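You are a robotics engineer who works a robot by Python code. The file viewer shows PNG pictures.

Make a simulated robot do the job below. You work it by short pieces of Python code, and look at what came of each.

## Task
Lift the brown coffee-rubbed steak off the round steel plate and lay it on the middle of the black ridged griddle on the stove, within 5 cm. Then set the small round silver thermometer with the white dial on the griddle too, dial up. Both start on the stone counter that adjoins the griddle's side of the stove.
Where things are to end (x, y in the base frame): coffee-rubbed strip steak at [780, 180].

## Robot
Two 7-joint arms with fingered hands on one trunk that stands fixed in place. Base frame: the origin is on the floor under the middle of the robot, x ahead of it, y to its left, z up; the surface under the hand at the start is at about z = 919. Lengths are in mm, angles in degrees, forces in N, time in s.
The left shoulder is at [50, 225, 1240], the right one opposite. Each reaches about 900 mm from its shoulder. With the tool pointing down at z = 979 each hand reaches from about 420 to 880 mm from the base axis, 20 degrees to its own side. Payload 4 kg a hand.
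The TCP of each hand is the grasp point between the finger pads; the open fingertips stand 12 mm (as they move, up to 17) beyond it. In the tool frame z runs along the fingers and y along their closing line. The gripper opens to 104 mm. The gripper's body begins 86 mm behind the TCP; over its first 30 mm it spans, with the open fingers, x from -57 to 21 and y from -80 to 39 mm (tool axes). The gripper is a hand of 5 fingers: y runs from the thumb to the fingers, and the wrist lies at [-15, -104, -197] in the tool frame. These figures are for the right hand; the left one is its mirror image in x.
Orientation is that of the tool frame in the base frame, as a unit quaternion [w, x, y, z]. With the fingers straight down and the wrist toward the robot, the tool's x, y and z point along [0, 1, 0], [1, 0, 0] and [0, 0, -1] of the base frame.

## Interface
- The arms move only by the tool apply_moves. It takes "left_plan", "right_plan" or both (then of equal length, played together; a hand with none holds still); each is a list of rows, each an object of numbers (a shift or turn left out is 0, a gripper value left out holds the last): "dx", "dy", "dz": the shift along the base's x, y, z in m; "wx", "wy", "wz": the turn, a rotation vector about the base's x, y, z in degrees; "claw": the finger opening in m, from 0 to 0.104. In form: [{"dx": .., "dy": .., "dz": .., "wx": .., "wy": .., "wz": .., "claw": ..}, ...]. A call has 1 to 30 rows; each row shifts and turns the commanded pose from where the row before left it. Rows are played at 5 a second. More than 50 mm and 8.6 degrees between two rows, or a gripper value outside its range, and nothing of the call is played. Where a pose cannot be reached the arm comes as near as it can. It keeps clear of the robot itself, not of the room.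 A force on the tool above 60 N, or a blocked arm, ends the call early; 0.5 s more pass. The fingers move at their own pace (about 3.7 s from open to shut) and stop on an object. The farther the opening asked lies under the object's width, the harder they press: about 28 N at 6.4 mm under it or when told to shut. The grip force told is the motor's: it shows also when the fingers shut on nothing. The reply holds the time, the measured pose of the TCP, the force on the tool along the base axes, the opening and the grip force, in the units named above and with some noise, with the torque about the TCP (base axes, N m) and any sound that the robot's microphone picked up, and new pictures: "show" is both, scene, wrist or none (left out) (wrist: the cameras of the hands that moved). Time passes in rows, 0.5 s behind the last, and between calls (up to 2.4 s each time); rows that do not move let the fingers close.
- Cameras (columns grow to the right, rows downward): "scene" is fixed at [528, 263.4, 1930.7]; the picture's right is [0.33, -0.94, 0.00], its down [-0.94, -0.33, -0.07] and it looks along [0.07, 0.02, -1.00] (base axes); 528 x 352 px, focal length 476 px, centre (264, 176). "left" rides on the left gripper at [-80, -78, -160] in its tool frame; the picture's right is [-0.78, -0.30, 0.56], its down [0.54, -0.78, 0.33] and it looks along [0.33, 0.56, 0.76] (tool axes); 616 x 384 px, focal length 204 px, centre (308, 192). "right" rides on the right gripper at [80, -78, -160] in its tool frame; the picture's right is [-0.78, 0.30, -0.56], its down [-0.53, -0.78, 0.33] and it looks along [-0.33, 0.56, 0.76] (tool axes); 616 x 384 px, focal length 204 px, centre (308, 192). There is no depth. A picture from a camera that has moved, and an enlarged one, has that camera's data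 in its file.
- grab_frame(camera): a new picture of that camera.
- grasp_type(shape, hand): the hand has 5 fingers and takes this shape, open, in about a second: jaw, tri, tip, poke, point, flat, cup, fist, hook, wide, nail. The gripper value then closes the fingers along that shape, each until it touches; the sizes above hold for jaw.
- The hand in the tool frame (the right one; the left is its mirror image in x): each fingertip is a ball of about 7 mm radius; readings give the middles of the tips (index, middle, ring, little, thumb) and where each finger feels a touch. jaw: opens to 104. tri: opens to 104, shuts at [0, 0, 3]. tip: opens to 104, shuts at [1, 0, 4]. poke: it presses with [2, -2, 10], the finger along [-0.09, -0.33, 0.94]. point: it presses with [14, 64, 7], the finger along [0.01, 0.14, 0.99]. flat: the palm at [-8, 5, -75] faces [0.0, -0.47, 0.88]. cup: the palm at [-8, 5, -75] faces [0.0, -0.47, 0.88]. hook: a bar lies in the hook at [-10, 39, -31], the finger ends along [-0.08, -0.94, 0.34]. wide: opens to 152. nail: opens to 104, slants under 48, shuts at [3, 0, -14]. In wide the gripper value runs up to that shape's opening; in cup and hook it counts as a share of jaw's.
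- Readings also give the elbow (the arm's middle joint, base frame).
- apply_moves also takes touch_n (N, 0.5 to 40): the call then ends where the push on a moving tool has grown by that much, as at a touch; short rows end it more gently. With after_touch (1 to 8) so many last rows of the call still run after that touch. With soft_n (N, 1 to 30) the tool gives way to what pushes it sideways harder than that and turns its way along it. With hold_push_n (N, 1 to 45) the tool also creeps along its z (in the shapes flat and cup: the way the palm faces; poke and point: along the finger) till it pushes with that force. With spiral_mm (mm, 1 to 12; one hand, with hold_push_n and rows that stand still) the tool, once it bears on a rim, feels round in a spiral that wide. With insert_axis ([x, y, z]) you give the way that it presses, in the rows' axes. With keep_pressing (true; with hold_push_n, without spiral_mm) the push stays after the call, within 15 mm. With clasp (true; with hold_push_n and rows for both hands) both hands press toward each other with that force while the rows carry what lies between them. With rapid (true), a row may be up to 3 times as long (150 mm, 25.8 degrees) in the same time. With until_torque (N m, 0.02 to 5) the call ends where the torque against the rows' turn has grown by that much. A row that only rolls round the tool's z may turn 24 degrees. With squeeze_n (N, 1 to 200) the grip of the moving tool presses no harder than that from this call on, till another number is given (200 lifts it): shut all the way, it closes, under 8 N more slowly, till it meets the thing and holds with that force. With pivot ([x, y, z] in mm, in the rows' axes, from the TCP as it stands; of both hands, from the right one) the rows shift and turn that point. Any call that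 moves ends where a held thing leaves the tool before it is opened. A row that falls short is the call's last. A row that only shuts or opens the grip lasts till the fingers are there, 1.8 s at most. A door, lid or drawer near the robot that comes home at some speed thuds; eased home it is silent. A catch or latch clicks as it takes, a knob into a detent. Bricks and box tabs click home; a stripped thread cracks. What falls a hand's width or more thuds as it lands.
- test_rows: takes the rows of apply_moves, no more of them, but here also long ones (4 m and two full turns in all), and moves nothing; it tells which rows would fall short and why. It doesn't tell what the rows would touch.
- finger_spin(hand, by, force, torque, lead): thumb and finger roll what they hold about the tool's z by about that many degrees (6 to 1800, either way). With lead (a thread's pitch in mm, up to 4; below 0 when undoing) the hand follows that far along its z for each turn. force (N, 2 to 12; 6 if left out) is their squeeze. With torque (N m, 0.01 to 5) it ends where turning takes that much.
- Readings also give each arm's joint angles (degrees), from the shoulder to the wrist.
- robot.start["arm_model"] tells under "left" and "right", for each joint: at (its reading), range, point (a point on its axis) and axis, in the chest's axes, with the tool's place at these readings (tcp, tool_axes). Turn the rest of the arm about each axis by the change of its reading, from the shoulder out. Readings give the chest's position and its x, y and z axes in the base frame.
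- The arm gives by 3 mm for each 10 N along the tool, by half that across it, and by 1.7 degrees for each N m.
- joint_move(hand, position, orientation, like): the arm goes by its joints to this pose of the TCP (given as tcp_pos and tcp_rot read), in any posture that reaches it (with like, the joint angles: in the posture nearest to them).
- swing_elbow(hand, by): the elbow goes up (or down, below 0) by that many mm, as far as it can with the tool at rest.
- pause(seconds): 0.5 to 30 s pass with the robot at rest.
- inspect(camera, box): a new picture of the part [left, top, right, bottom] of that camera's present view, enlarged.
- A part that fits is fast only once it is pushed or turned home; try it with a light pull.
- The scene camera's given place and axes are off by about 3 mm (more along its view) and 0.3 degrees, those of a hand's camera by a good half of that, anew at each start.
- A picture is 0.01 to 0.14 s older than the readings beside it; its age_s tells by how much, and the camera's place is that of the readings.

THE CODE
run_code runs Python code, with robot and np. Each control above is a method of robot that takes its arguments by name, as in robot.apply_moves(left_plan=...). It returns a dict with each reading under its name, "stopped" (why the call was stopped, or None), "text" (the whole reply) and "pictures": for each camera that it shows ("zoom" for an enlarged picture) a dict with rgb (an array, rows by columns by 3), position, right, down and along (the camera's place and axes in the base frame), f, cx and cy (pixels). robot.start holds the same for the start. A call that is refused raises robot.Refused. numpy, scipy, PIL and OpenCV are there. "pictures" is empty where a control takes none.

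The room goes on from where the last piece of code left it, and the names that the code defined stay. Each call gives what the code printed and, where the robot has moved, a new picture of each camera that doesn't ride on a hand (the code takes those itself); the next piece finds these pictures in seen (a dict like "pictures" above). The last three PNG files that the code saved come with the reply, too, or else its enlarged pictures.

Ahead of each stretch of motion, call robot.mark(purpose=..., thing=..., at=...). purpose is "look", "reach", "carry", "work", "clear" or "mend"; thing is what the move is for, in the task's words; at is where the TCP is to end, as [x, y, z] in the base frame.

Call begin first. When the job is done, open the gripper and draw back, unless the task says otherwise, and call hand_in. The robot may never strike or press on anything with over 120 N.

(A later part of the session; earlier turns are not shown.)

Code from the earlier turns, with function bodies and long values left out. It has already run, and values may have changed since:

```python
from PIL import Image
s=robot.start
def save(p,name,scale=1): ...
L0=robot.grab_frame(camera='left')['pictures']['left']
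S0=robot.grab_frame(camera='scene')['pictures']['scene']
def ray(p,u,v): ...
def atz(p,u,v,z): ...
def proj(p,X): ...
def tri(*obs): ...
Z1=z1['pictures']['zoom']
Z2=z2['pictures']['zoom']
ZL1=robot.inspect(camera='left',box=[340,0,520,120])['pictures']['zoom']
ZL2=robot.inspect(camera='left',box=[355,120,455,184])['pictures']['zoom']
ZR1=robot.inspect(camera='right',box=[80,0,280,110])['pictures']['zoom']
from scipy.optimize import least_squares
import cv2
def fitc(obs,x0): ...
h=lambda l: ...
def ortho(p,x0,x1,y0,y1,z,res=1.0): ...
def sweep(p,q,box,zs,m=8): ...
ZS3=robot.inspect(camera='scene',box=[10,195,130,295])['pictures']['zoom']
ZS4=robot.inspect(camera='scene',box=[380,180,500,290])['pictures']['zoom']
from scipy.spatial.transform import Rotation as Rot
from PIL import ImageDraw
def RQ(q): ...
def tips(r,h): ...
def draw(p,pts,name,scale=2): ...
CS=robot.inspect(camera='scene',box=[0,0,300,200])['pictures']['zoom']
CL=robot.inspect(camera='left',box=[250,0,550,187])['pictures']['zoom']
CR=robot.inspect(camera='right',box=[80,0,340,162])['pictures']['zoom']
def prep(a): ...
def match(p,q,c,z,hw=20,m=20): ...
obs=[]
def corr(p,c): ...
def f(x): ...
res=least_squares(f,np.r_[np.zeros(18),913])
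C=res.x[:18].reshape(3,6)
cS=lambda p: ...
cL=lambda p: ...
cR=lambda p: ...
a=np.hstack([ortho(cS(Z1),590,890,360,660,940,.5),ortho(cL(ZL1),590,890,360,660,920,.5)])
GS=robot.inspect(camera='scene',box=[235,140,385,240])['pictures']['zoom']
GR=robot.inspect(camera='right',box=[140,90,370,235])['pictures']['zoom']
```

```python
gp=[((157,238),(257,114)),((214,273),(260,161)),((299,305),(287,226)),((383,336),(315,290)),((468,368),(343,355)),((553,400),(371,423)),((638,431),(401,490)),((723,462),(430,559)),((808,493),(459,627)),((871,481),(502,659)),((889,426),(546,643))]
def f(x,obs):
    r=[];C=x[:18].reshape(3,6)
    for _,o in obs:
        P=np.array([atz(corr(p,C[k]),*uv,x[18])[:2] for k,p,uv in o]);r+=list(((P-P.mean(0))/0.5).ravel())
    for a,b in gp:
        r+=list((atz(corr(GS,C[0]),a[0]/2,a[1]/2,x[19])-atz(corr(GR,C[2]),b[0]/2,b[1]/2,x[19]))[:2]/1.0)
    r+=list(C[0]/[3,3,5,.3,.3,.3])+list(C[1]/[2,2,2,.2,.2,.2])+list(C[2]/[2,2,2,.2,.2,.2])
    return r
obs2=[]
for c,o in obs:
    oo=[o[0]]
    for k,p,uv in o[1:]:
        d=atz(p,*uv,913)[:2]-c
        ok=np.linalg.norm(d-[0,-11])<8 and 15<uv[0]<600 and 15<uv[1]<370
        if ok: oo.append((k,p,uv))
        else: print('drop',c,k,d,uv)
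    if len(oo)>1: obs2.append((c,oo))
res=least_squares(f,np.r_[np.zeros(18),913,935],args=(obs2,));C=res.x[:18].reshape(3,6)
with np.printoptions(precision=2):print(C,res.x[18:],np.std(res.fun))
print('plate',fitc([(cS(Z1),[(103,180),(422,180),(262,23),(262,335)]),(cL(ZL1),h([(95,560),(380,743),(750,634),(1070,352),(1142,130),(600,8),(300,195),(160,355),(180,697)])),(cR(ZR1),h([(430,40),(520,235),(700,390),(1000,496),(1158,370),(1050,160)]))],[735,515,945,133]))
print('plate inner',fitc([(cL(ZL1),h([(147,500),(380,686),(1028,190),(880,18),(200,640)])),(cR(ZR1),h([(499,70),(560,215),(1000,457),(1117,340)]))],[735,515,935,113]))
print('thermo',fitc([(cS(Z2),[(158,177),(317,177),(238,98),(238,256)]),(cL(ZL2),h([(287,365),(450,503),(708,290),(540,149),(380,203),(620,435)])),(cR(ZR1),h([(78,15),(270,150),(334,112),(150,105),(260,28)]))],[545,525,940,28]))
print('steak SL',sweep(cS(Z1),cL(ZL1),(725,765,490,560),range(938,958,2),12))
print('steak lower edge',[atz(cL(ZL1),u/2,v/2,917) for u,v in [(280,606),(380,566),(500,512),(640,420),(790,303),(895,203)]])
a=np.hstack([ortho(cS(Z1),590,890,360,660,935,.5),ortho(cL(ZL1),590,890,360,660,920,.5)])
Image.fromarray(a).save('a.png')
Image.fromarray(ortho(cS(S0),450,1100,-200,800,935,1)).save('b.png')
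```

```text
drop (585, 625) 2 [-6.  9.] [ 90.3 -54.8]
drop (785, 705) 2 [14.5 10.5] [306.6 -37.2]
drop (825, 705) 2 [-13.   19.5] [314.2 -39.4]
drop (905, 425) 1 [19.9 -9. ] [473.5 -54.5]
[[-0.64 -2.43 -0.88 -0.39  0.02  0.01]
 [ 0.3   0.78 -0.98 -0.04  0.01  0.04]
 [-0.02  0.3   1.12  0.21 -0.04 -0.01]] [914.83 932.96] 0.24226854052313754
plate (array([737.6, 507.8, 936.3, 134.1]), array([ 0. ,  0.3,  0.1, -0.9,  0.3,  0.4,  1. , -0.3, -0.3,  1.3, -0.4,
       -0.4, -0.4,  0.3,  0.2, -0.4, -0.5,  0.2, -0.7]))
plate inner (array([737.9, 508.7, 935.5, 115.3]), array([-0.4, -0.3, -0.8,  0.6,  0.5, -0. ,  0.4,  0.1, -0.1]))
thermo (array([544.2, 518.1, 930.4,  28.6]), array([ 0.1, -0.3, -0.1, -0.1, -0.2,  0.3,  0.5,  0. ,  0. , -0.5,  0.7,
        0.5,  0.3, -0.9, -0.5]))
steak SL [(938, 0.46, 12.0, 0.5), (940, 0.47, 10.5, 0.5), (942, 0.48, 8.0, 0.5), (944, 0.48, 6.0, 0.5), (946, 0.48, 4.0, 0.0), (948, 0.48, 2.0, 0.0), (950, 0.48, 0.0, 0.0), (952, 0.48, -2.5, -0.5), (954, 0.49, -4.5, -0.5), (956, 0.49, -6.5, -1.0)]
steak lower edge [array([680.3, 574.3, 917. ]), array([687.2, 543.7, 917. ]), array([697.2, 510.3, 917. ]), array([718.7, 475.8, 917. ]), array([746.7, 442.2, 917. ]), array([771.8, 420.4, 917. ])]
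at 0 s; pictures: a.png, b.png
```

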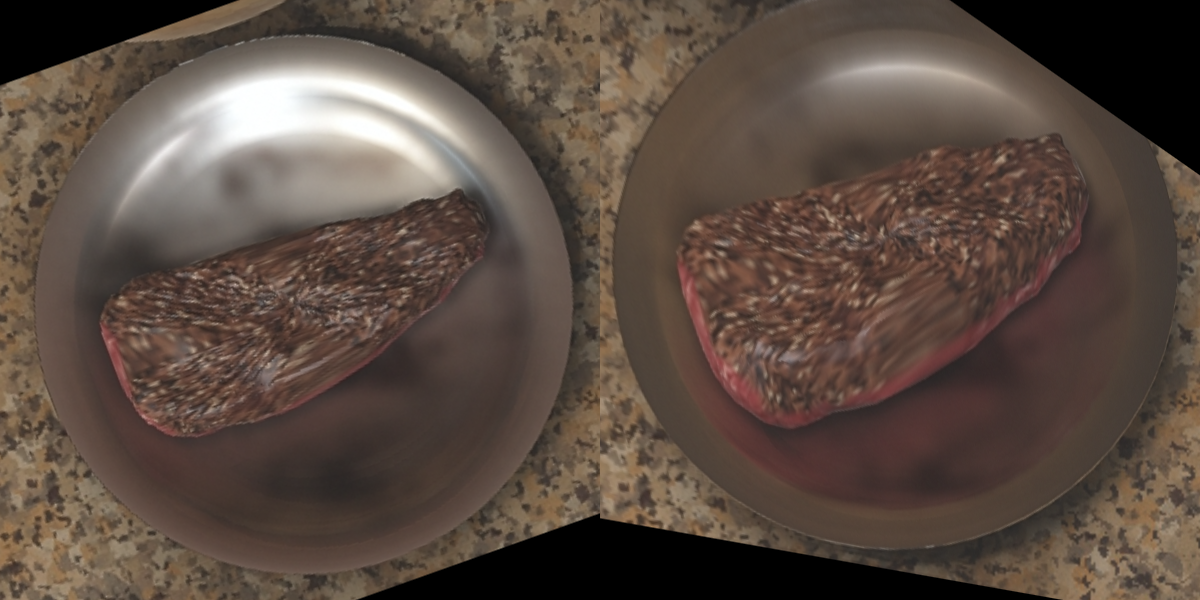

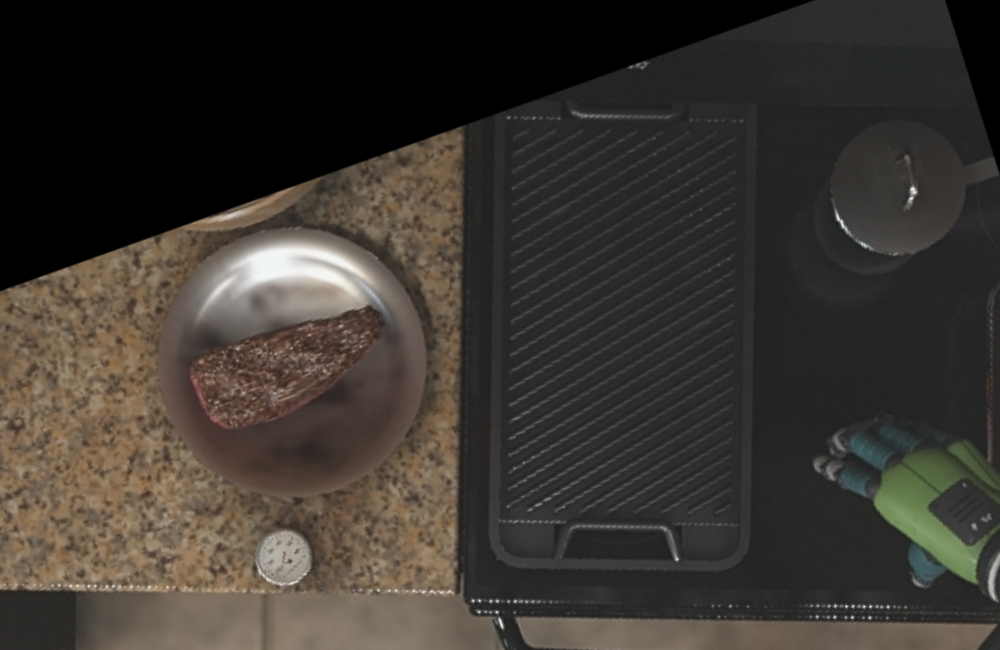

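```python
ol=np.array([(102,320),(112,293),(135,277),(200,264),(280,237),(350,220),(420,200),(458,189),(487,220),(485,250),(450,290),(400,337),(350,375),(290,408),(230,426),(185,437),(150,425),(130,400),(112,355)],float)
OL=np.c_[890-ol[:,1]/2,660-ol[:,0]/2]
M=cv2.moments(OL.astype('float32'));cen=np.array([M['m10'],M['m01']])/M['m00'];print(cen,M['m00'])
def Ryaw(a):
    a=np.radians(a);return Rot.from_matrix(np.array([[-np.sin(a),np.cos(a),0],[np.cos(a),np.sin(a),0],[0,0,-1]]).T)
print(Ryaw(22).inv().apply(np.c_[OL-cen,np.zeros(len(OL))])[:,:2])
from math import comb
def path(ctrl,R0,R1,n,claw=None,rot_end=0.85):
    ctrl=np.array(ctrl,float);k=len(ctrl)-1;t=np.linspace(0,1,400)
    B=sum(comb(k,i)*(t**i*(1-t)**(k-i))[:,None]*ctrl[i] for i in range(k+1))
    sl=np.r_[0,np.cumsum(np.linalg.norm(np.diff(B,axis=0),axis=1))];sl/=sl[-1]
    u=np.linspace(0,1,n+1);e=0.75*(u*u*(3-2*u))+0.25*u
    P=np.stack([np.interp(e,sl,B[:,j]) for j in range(3)],1)
    w=np.degrees((R1*R0.inv()).as_rotvec());ur=np.clip(u/rot_end,0,1);er=ur*ur*(3-2*ur)
    rows=[]
    for i in range(n):
        d=(P[i+1]-P[i])/1000;ww=w*(er[i+1]-er[i])
        r=dict(dx=d[0],dy=d[1],dz=d[2],wx=ww[0],wy=ww[1],wz=ww[2]);r={a:float(b) for a,b in r.items()}
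        if claw is not None:r['claw']=claw
        rows.append(r)
    return rows
def show(r):
    for k in('stopped','time','left_tcp_pos','left_tcp_rot','left_contact_force','left_torque','left_width','left_grip_force','left_fingertips','left_joint angles','left_elbow'):print(k,r.get(k))
p0=np.array(s['left_tcp_pos']);Rs=RQ(s['left_tcp_rot'])
G=np.r_[cen,935]+Ryaw(22).apply([-3,-2,0]);print(G)
def seg(a,b,wz=0):
    d=(np.array(b,float)-a)/1000;return dict(dx=float(d[0]),dy=float(d[1]),dz=float(d[2]),wz=wz)
W=[p0,G+[0,0,55],G,G+[0,0,70],np.array([779,178,1010]),np.array([779,178,950]),np.array([779,178,1010]),np.array([544,518,1000]),np.array([544,518,932]),np.array([544,518,1000]),np.array([640,225,1000]),np.array([640,225,950]),np.array([640,225,1020]),np.array([520,380,1080])]
wz=[-16.3,0,0,0,0,0,18,0,0,-10,0,0,0]
print(robot.test_rows(left_plan=[seg(W[i],W[i+1],wz[i]) for i in range(len(wz))])['text'])
```

```text
[733.3 517.6] 13392.125
[[  86.    31.2]
 [  76.3   41.8]
 [  62.7   44.9]
 [  30.1   38.8]
 [ -12.    36.3]
 [ -47.7   31.1]
 [ -83.9   27.3]
 [-103.5   25.2]
 [-111.2    5.4]
 [-104.6   -8.1]
 [ -80.9  -20.1]
 [ -48.9  -32.5]
 [ -18.6  -40.8]
 [  15.4  -44.8]
 [  46.5  -41.9]
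 [  69.5  -38.6]
 [  83.4  -26.5]
 [  88.   -11.1]
 [  87.9   13.1]]
[732.6 514.  935. ]
every row is in reach
left fingertips at the last pose, as now bent (base frame): [[572.0, 403.0, 1077.0], [564.0, 418.0, 1076.0], [557.0, 434.0, 1080.0], [547.0, 445.0, 1099.0], [468.0, 350.0, 1078.0]]
at 0 s; pictures: scene
```

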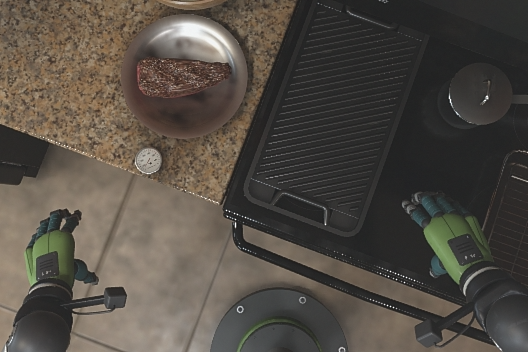

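```python
G=np.r_[cen,935]+Ryaw(22).apply([-2,-2.5,0])
robot.mark(purpose='reach',thing='coffee-rubbed steak',at=[float(v) for v in G])
A=G+[0,0,45]
rows=path([p0,p0+[180,-5,-10],A+[-25,0,75],A],Rs,Ryaw(22),14,claw=0.104)
r=robot.apply_moves(left_plan=rows,show='wrist');show(r)
L1=cL(r['pictures']['left'])
pts=[np.r_[o,932] for o in OL]+list(tips(r,'left')-[0,0,45])
draw(L1,pts,'a.png')
```

```text
stopped None
time 4.3
left_tcp_pos [730.5, 513.1, 979.1]
left_tcp_rot [0.0, 0.558, 0.83, -0.003]
left_contact_force [-0.5, 0.3, 0.3]
left_torque [-0.01, -0.02, 0.01]
left_width 103.8
left_grip_force 0.1
left_fingertips [[-6.1, 57.9, 3.2], [12.1, 58.0, 4.3], [28.2, 59.8, -0.9], [43.3, 56.7, -18.2], [0.3, -58.8, 2.2]]
left_joint angles [61.3, 37.0, -26.9, 47.4, 33.5, -66.8, 14.5]
left_elbow [307.2, 429.4, 1121.7]
at 4 s; pictures: scene, a.png
```

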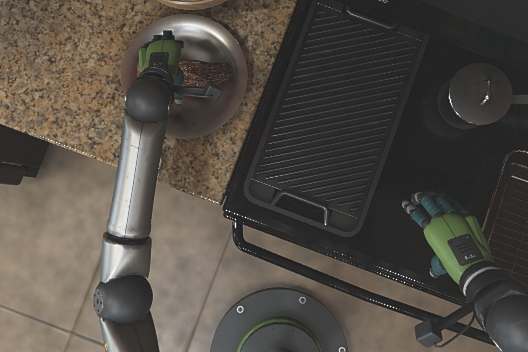

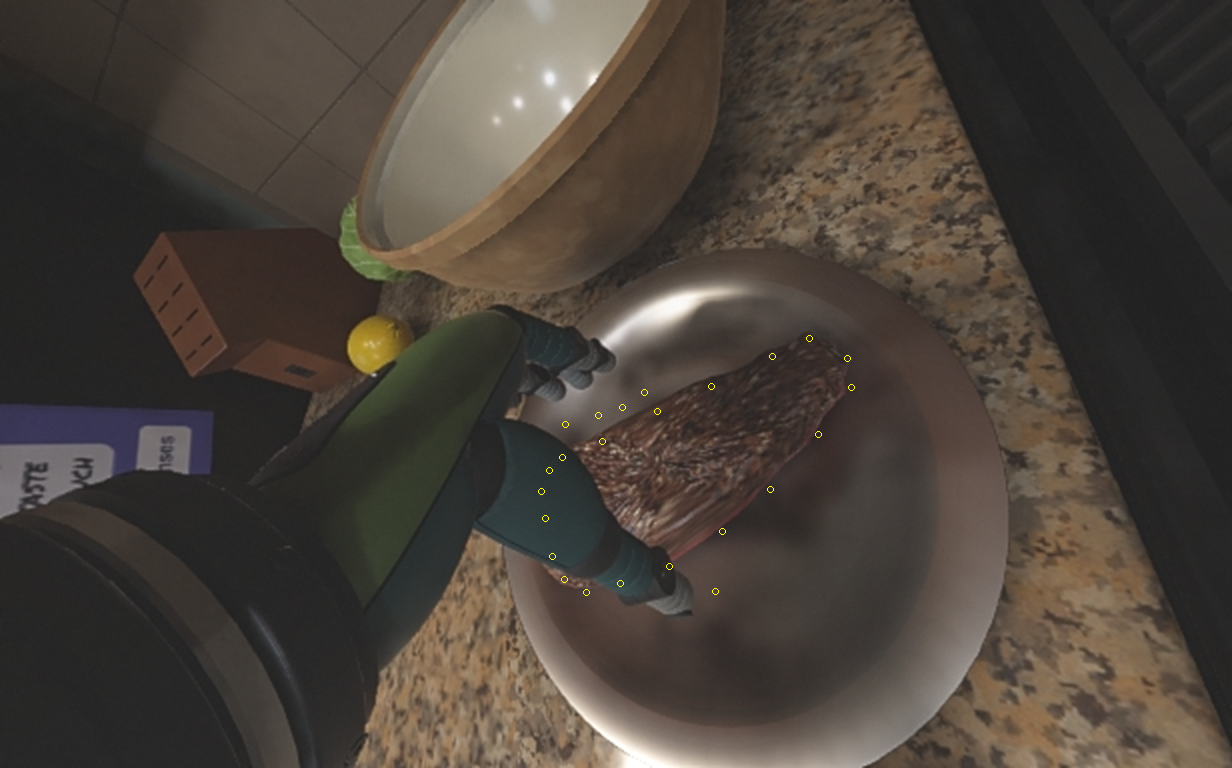

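```python
rows=[dict(dx=0.0005,dy=0.0004,dz=-0.014),dict(dx=0.0005,dy=0.0004,dz=-0.014),dict(dz=-0.011),dict(dz=-0.0065)]
r=robot.apply_moves(left_plan=rows,touch_n=5);show(r)
if r['stopped'] is None:
    r=robot.apply_moves(left_plan=[dict(claw=0.06),dict(claw=0.06)],squeeze_n=20,show='wrist');print(r['text'])
    save(r['pictures']['left'],'a.png',2)
```

```text
stopped None
time 6.5
left_tcp_pos [730.4, 514.9, 934.0]
left_tcp_rot [0.0, 0.558, 0.83, -0.003]
left_contact_force [-0.4, 0.1, 0.5]
left_torque [0.0, -0.01, 0.01]
left_width 103.8
left_grip_force 0.0
left_fingertips [[-6.1, 57.9, 3.2], [12.1, 58.0, 4.3], [28.2, 59.8, -0.9], [43.3, 56.7, -18.2], [0.3, -58.8, 2.2]]
left_joint angles [58.5, 35.6, -26.6, 43.9, 33.1, -61.3, 14.0]
left_elbow [305.3, 422.6, 1103.1]
time: 8.0
left_tcp_pos: [730.5, 515.0, 933.5]
left_tcp_rot: [0.001, 0.56, 0.828, -0.002]
left_contact_force: [0.8, 0.3, 0.5]
left_mean force: [0.27, 0.36, 0.09]
left_torque: [-0.01, 0.02, -0.04]
left_width: 51.5
left_grip_force: 4.2
left_shape: jaw
left_fingertips: [[-5.3, 32.6, 3.6], [11.1, 35.4, 4.0], [27.9, 38.2, -0.3], [43.4, 32.3, -13.2], [-1.8, -33.3, 3.2]]
left_joint angles: [58.5, 35.6, -26.6, 43.9, 33.1, -61.2, 13.9]
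left_elbow: [305.3, 422.6, 1103.1]
right_tcp_pos: [570.5, -1.1, 1158.4]
right_tcp_rot: [-0.001, 0.436, 0.9, 0.0]
right_contact_force: [0.8, 0.3, 0.0]
right_mean force: [-0.09, 0.25, 0.04]
right_torque: [0.01, 0.01, 0.04]
right_width: 103.8
right_grip_force: 0.0
right_shape: jaw
right_fingertips: [[6.3, 58.6, 3.1], [-11.3, 59.7, 3.9], [-28.3, 58.7, 0.6], [-43.2, 57.7, -18.7], [-0.6, -59.7, 2.3]]
right_joint angles: [76.8, 19.6, -52.4, 95.7, 61.2, -90.5, 24.9]
right_elbow: [379.1, -328.8, 1175.1]
left joints allow a turn about the tool's z of: [30.0, -50.0]
chest position: [-0.7, 0.2, 1240.7]
chest axes: [[1.0, 0.0, -0.0001], [0.0, 1.0, -0.0001], [0.0001, 0.0001, 1.0]]
at 8 s; pictures: scene, a.png
```

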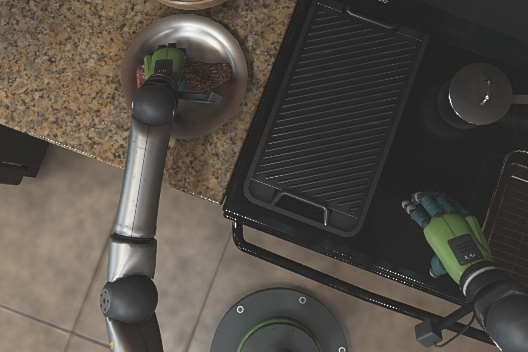

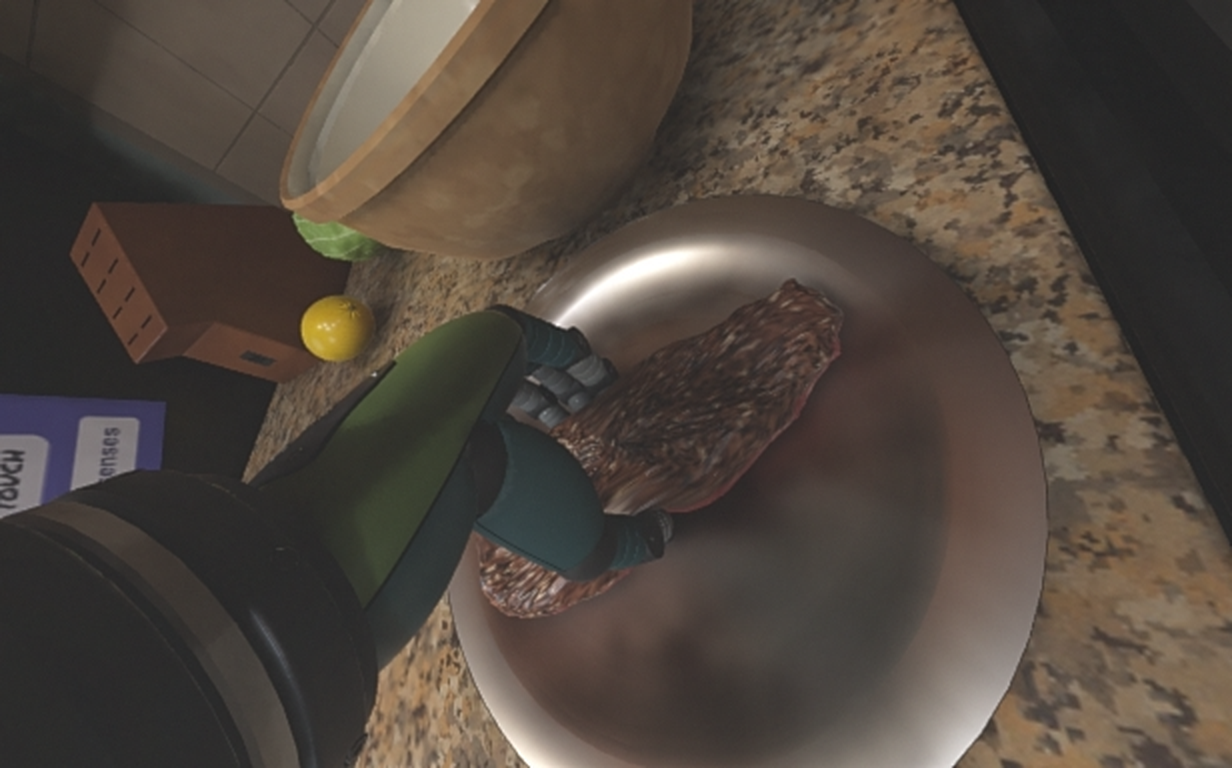

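```python
z=robot.inspect(camera='left',box=[220,130,440,320]);save(z['pictures']['zoom'],'a.png',2)
z=robot.inspect(camera='scene',box=[110,25,260,125]);save(z['pictures']['zoom'],'b.png',2)
print(z['text'])
```

```text
3.52 times; it has an f, cx and cy of its own
at 8 s; pictures: a.png, b.png
```

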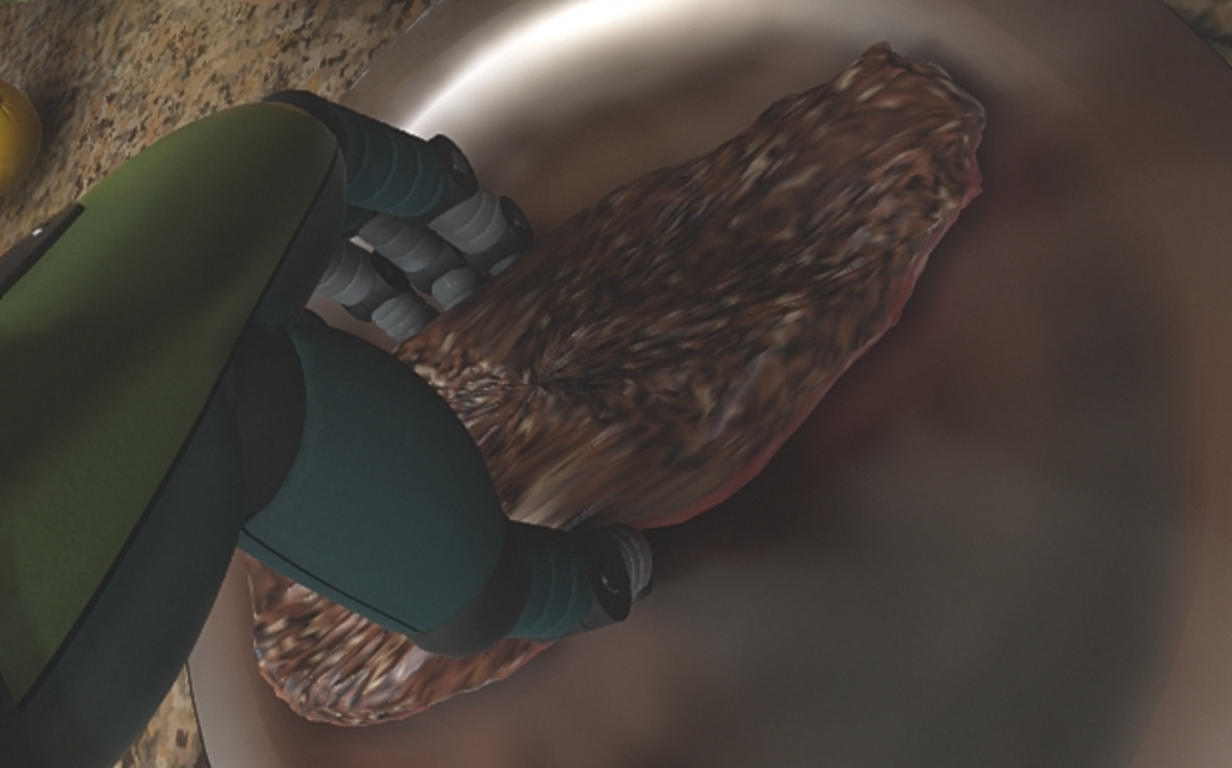

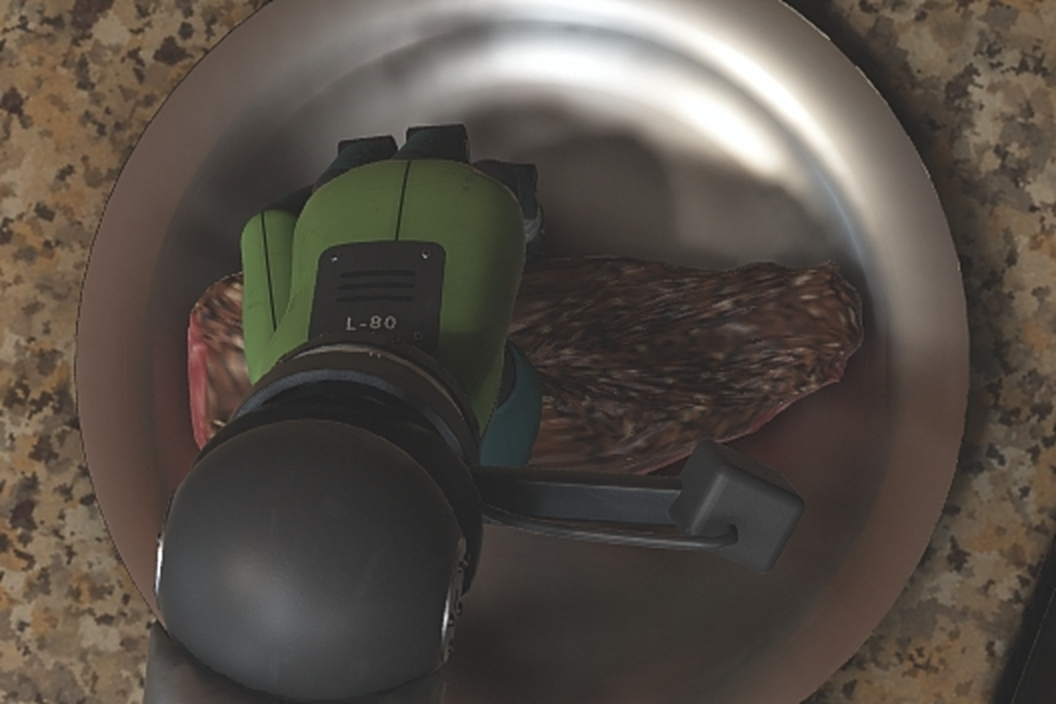

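```python
r=robot.apply_moves(left_plan=[dict(claw=0.042),dict(claw=0.042)],squeeze_n=10,show='wrist')
print('\n'.join(l for l in r['text'].split('\n') if not l.startswith(('right','chest'))))
z=robot.inspect(camera='left',box=[220,130,440,320]);save(z['pictures']['zoom'],'a.png',2)
```

```text
time: 9.1
left_tcp_pos: [730.4, 514.7, 933.6]
left_tcp_rot: [0.001, 0.56, 0.828, -0.002]
left_contact_force: [0.0, 0.0, -0.5]
left_mean force: [0.5, 0.11, 0.1]
left_torque: [0.01, 0.01, -0.06]
left_width: 50.8
left_grip_force: 9.8
left_shape: jaw
left_fingertips: [[-6.0, 31.8, 3.8], [11.4, 33.8, 3.9], [27.7, 37.3, -0.2], [42.9, 32.4, -13.0], [-2.2, -33.3, 3.4]]
left_joint angles: [58.5, 35.6, -26.6, 43.9, 33.1, -61.3, 13.9]
left_elbow: [305.3, 422.6, 1103.1]
left joints allow a turn about the tool's z of: [30.0, -50.0]
at 9 s; pictures: scene, a.png
```

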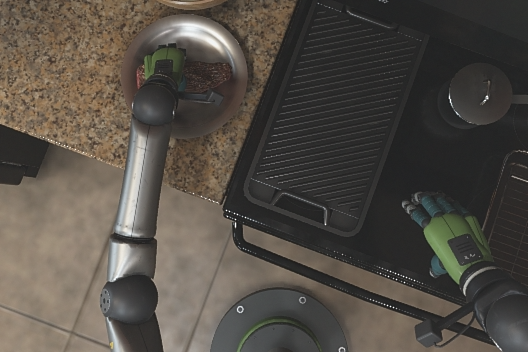

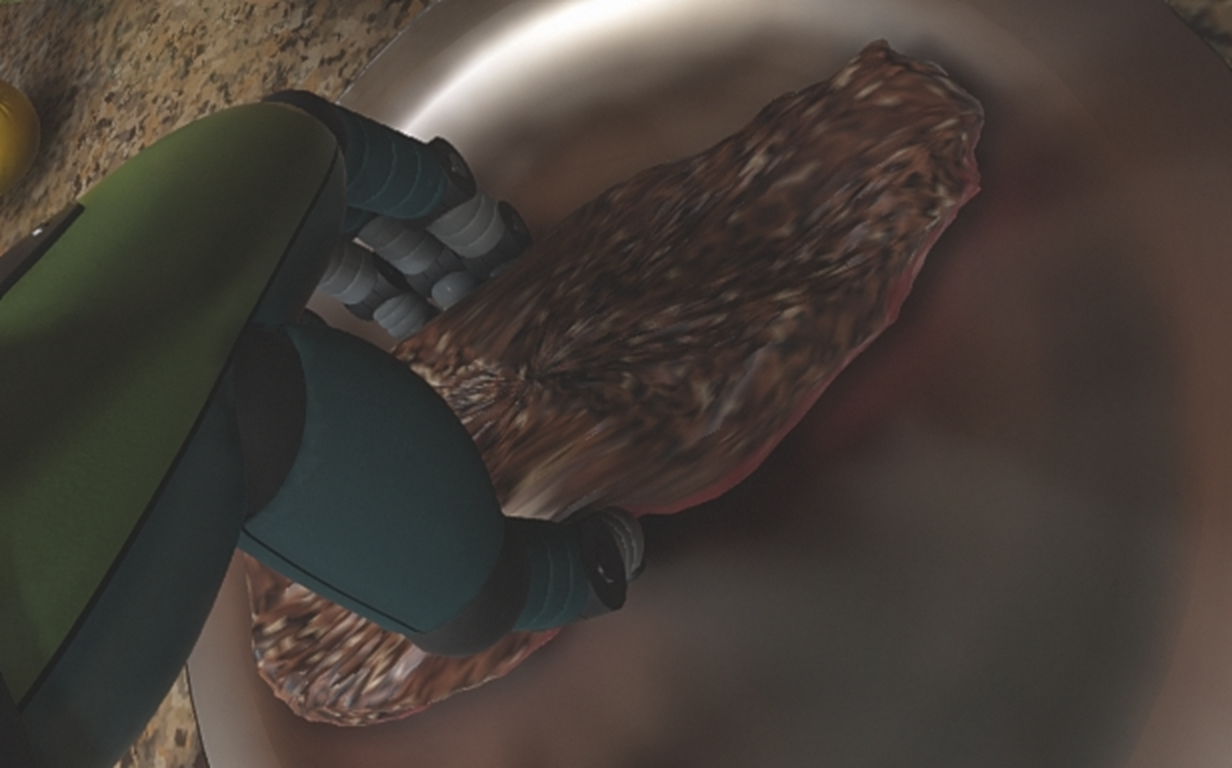

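```python
def pr(r): print(r['stopped'],'\n'+'\n'.join(l for l in r['text'].split('\n') if not l.startswith(('right','chest'))))
robot.mark(purpose='carry',thing='coffee-rubbed steak',at=[778,178,950])
rows=[dict(dz=d/1000) for d in (5,9,13,15,14,9)]
r=robot.apply_moves(left_plan=rows,show='wrist');pr(r)
save(r['pictures']['left'],'a.png',2)
ZR2=robot.inspect(camera='right',box=[130,0,330,125])['pictures']['zoom'];save(ZR2,'b.png',2)
```

```text
None 
time: 10.8
left_tcp_pos: [732.4, 515.2, 999.3]
left_tcp_rot: [0.002, 0.56, 0.828, -0.001]
left_contact_force: [0.2, -0.6, -4.1]
left_torque: [-0.01, 0.0, 0.0]
left_width: 49.4
left_grip_force: 9.7
left_shape: jaw
left_fingertips: [[-4.4, 30.9, 3.9], [11.4, 33.8, 3.9], [26.4, 37.8, -0.7], [43.3, 27.6, -13.5], [-1.1, -33.4, 3.3]]
left_joint angles: [63.0, 37.0, -26.1, 47.5, 32.9, -68.8, 13.8]
left_elbow: [311.9, 426.8, 1125.8]
left joints allow a turn about the tool's z of: [40.0, -60.0]
at 11 s; pictures: scene, a.png, b.png
```

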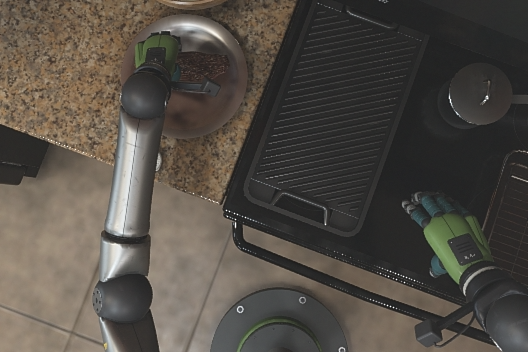

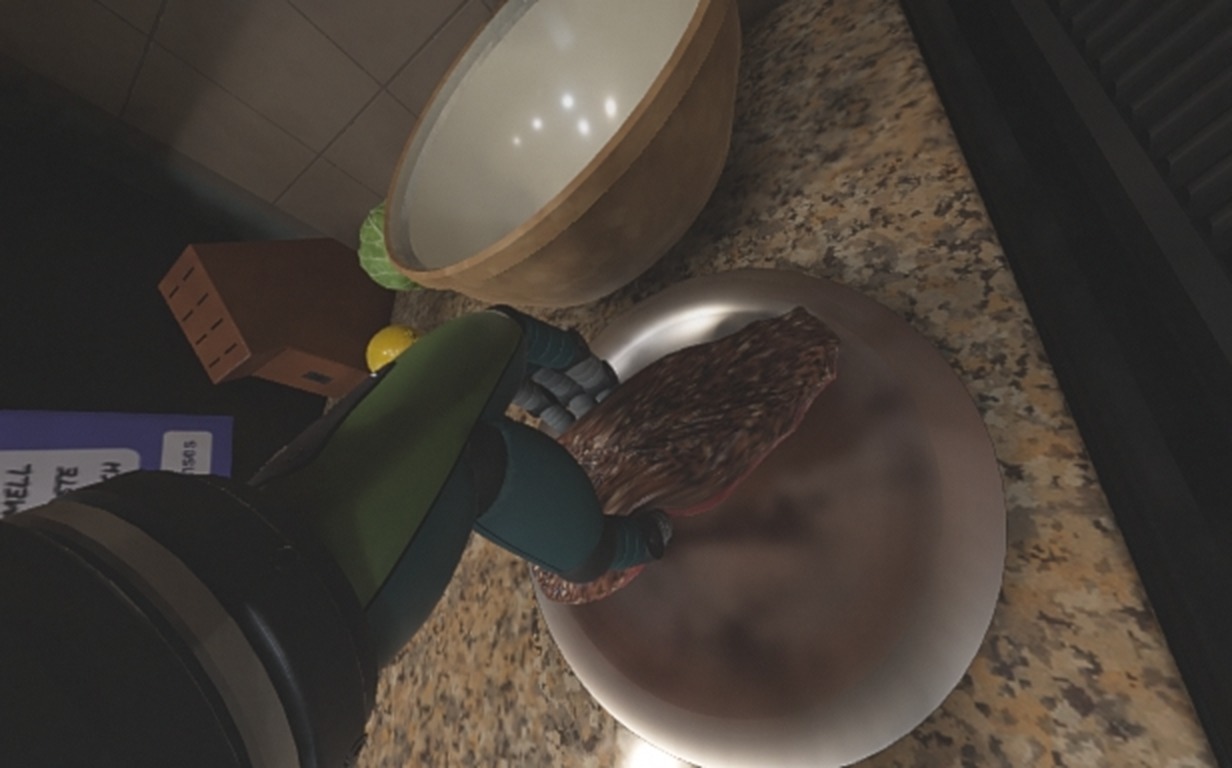

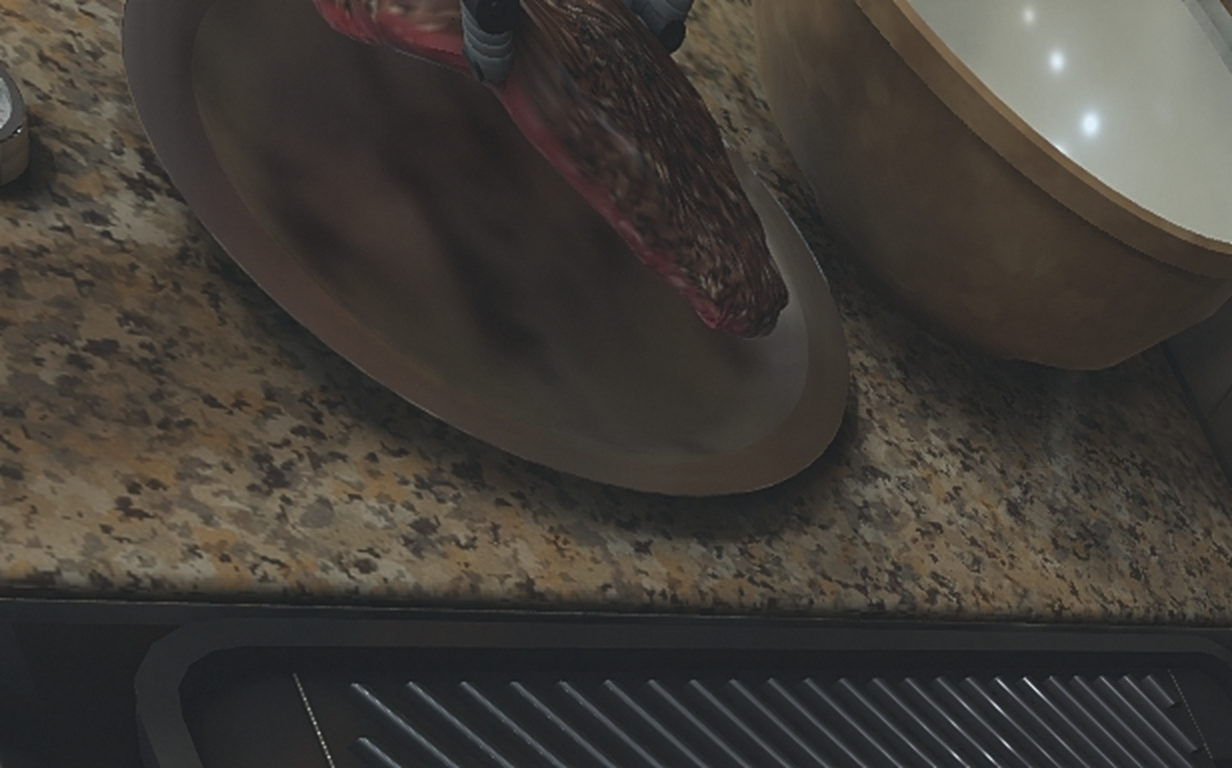

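```python
p=np.array(r['left_tcp_pos']);T=np.array([778,178,972.])
rows=path([p,p+[5,-60,35],T+[0,5,85],T],Ryaw(22),Ryaw(22),16)
r=robot.apply_moves(left_plan=rows,show='wrist');pr(r)
save(r['pictures']['left'],'a.png',2)
if r['stopped'] is None and np.linalg.norm(np.array(r['left_tcp_pos'])-T)<6:
    dz=(950.0-r['left_tcp_pos'][2])/1000
    r=robot.apply_moves(left_plan=[dict(dz=dz*k) for k in(.25,.22,.2,.18,.15)],touch_n=5,show='wrist');pr(r)
    save(r['pictures']['left'],'b.png',2)
z=robot.inspect(camera='right',box=[170,60,370,200])['pictures']['zoom'];save(z,'c.png',2)
```

```text
None 
time: 14.6
left_tcp_pos: [776.9, 176.7, 973.0]
left_tcp_rot: [0.001, 0.56, 0.828, -0.001]
left_contact_force: [0.6, 0.6, -3.1]
left_torque: [0.04, 0.04, -0.03]
left_width: 49.4
left_grip_force: 10.2
left_shape: jaw
left_fingertips: [[-6.1, 31.2, 3.6], [11.4, 33.8, 3.9], [26.7, 35.9, 0.0], [43.3, 27.6, -13.5], [-1.1, -33.4, 3.3]]
left_joint angles: [64.9, 9.3, -39.9, 50.6, 14.7, -77.1, 45.2]
left_elbow: [370.3, 270.6, 1105.0]
left joints allow a turn about the tool's z of: [70.0, -40.0]
stopped in row 5 (left hand): the force on the tool changed by as much as was asked; the commanded pose now lies on the row's line, as far along as the tool got 
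time: 16.5
left_tcp_pos: [778.6, 176.5, 951.4]
left_tcp_rot: [0.001, 0.56, 0.829, 0.0]
left_contact_force: [0.4, -0.8, 0.0]
left_torque: [0.15, -0.02, -0.03]
left_width: 49.1
left_grip_force: 10.0
left_shape: jaw
left_fingertips: [[-6.1, 31.2, 3.6], [10.0, 33.5, 4.0], [27.3, 37.1, -0.3], [41.9, 29.0, -12.4], [-1.1, -33.4, 3.3]]
left_joint angles: [63.7, 8.8, -40.1, 48.8, 13.9, -74.6, 45.6]
left_elbow: [367.9, 263.9, 1100.0]
left joints allow a turn about the tool's z of: [70.0, -30.0]
stopped in row 5 (left hand): the force on the tool changed by as much as was asked; the commanded pose now lies on the row's line, as far along as the tool got
at 17 s; pictures: scene, a.png, b.png, c.png
```

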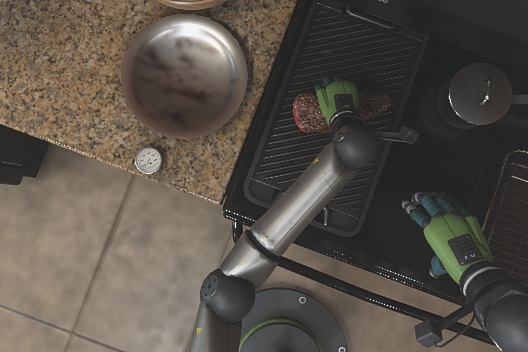

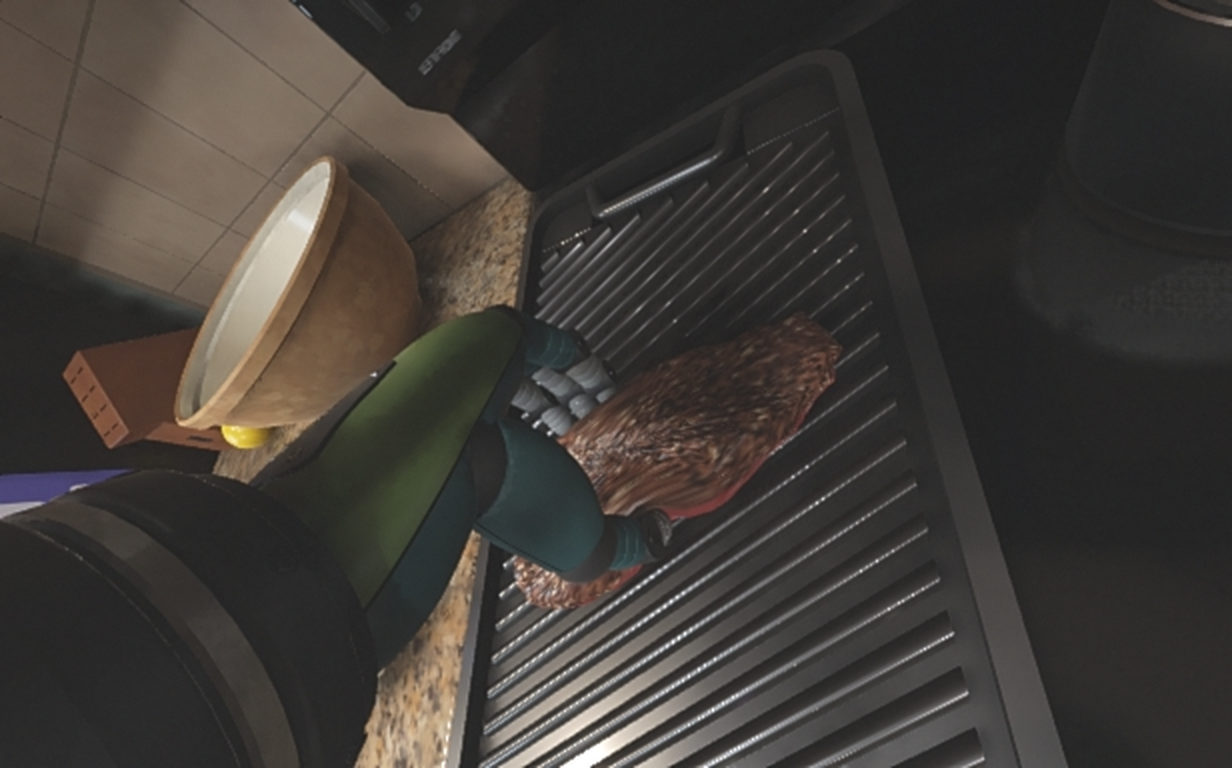

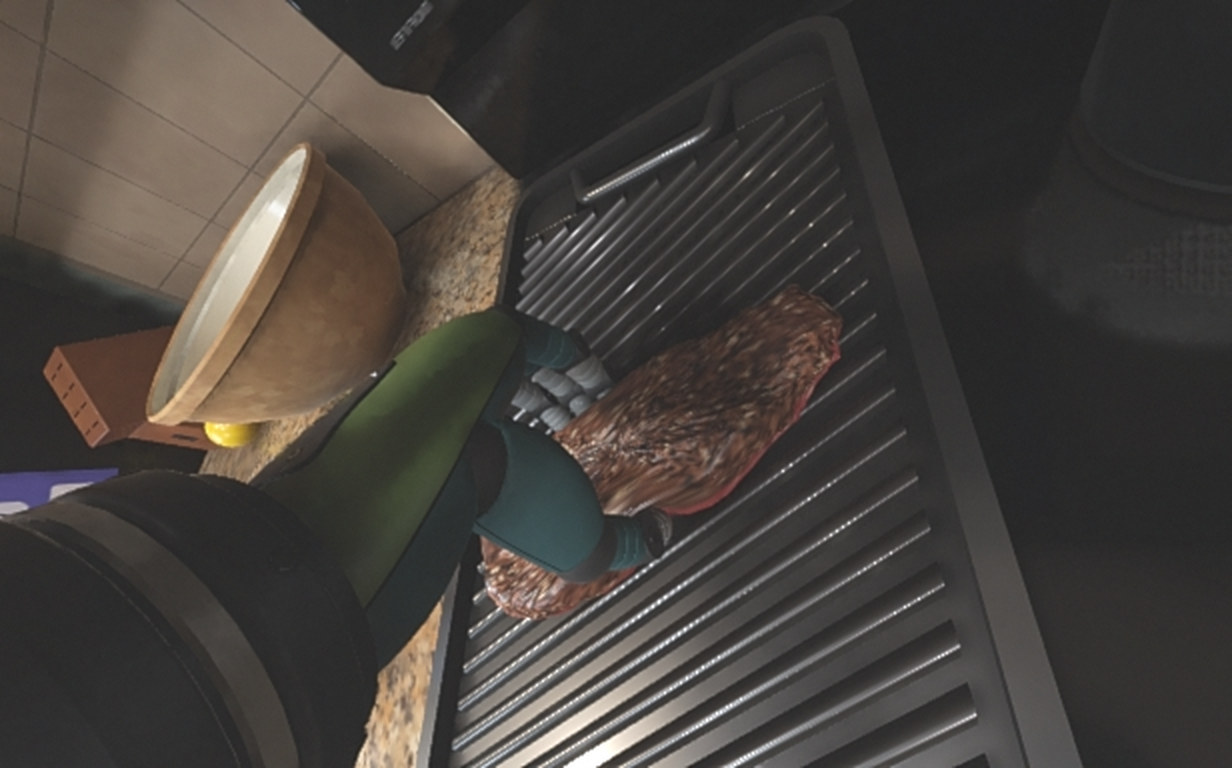

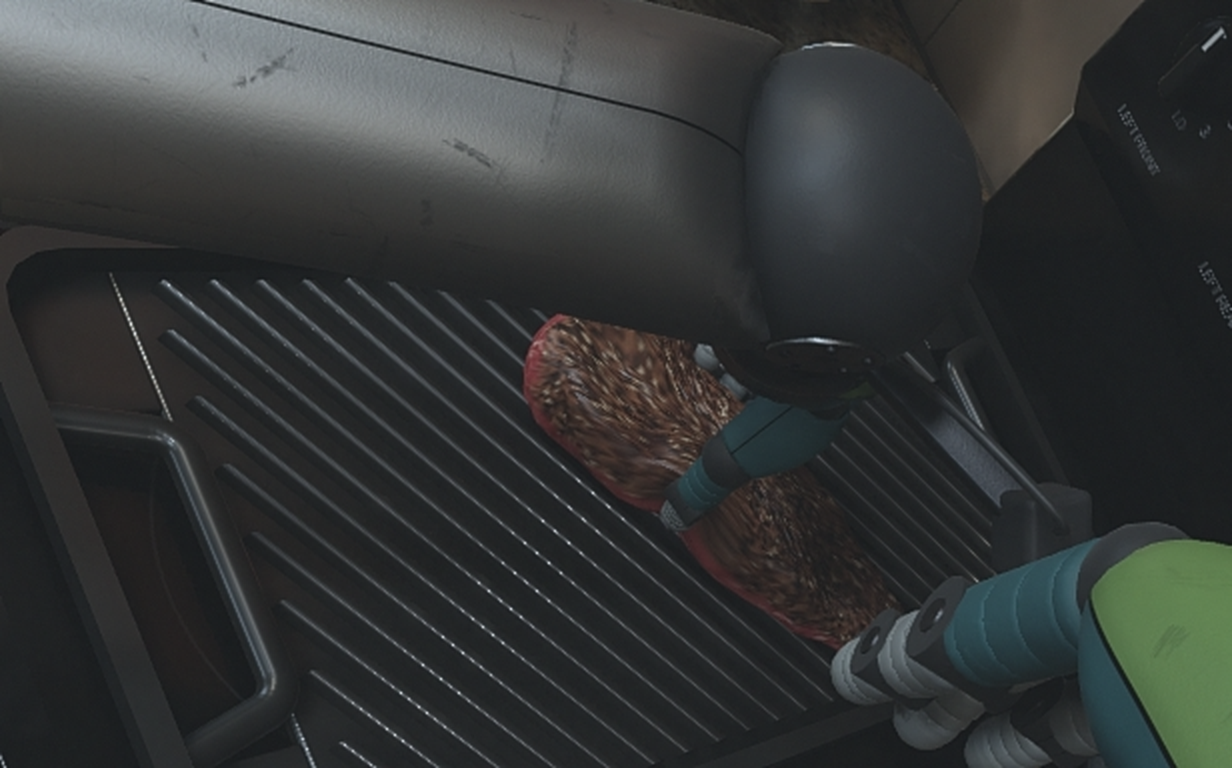

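```python
p=np.array(r['left_tcp_pos'])
TH=np.array([544.2,518.1,0])+Ryaw(45).apply([-4,0,0]);A=TH+[0,0,962]
print(robot.test_rows(left_plan=[seg(p,p+[0,0,50]),seg(p+[0,0,50],A,23),seg(A,A-[0,0,35]),seg(A-[0,0,35],A+[0,0,30]),seg(A+[0,0,30],[640,220,990],-18),dict(dz=-.045)])['text'])
robot.mark(purpose='clear',thing='coffee-rubbed steak',at=[float(v) for v in p+[0,0,36]])
r=robot.apply_moves(left_plan=[dict(claw=0.098),dict(claw=0.098),dict(dz=.007),dict(dz=.013),dict(dz=.016)],show='wrist');pr(r)
save(r['pictures']['left'],'a.png',2)
if r['stopped'] is None and r['left_width']>90 and abs(r['left_contact_force'][2])<2.2:
    p=np.array(r['left_tcp_pos'])
    robot.mark(purpose='reach',thing='round silver thermometer',at=[float(TH[0]),float(TH[1]),928])
    rows=path([p,p+[-10,15,70],A+[10,-15,100],A],Ryaw(22),Ryaw(45),15)
    for i,w in enumerate(rows):
        if i>=3:w['claw']=0.08
    r=robot.apply_moves(left_plan=rows,show='wrist');pr(r)
    L2=cL(r['pictures']['left'])
    draw(L2,[[544.2+28.6*np.cos(a),518.1+28.6*np.sin(a),930.4] for a in np.arange(0,6.28,.52)]+list(tips(r,'left')-[0,0,34]),'b.png')
```

```text
every row is in reach
left fingertips at the last pose, as now bent (base frame): [[669.0, 230.0, 941.0], [663.0, 246.0, 941.0], [659.0, 262.0, 945.0], [645.0, 272.0, 958.0], [610.0, 205.0, 942.0]]
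None 
time: 18.6
left_tcp_pos: [777.1, 177.2, 987.1]
left_tcp_rot: [0.0, 0.559, 0.829, -0.001]
left_contact_force: [0.6, -0.3, 0.0]
left_torque: [-0.04, 0.01, 0.02]
left_width: 95.6
left_grip_force: 0.1
left_shape: jaw
left_fingertips: [[-6.0, 55.9, 4.2], [10.6, 56.4, 5.0], [26.6, 57.2, -0.6], [41.8, 52.2, -16.0], [0.8, -56.6, 2.1]]
left_joint angles: [65.8, 9.2, -39.0, 51.0, 14.6, -78.6, 44.5]
left_elbow: [371.2, 268.8, 1112.2]
left joints allow a turn about the tool's z of: [70.0, -40.0]
None 
time: 22.1
left_tcp_pos: [546.7, 514.7, 961.8]
left_tcp_rot: [0.001, 0.384, 0.923, -0.001]
left_contact_force: [0.2, 0.0, -0.1]
left_torque: [-0.03, -0.03, 0.01]
left_width: 77.0
left_grip_force: 0.1
left_shape: jaw
left_fingertips: [[-6.6, 45.9, 3.9], [11.1, 47.5, 3.2], [26.8, 48.2, -0.4], [43.3, 48.1, -15.4], [-0.1, -47.2, 2.7]]
left_joint angles: [23.6, 54.0, -9.8, 97.8, 27.6, -88.2, 52.8]
left_elbow: [151.4, 503.5, 1056.0]
left joints allow a turn about the tool's z of: [160.0, -140.0]
at 22 s; pictures: scene, a.png, b.png
```

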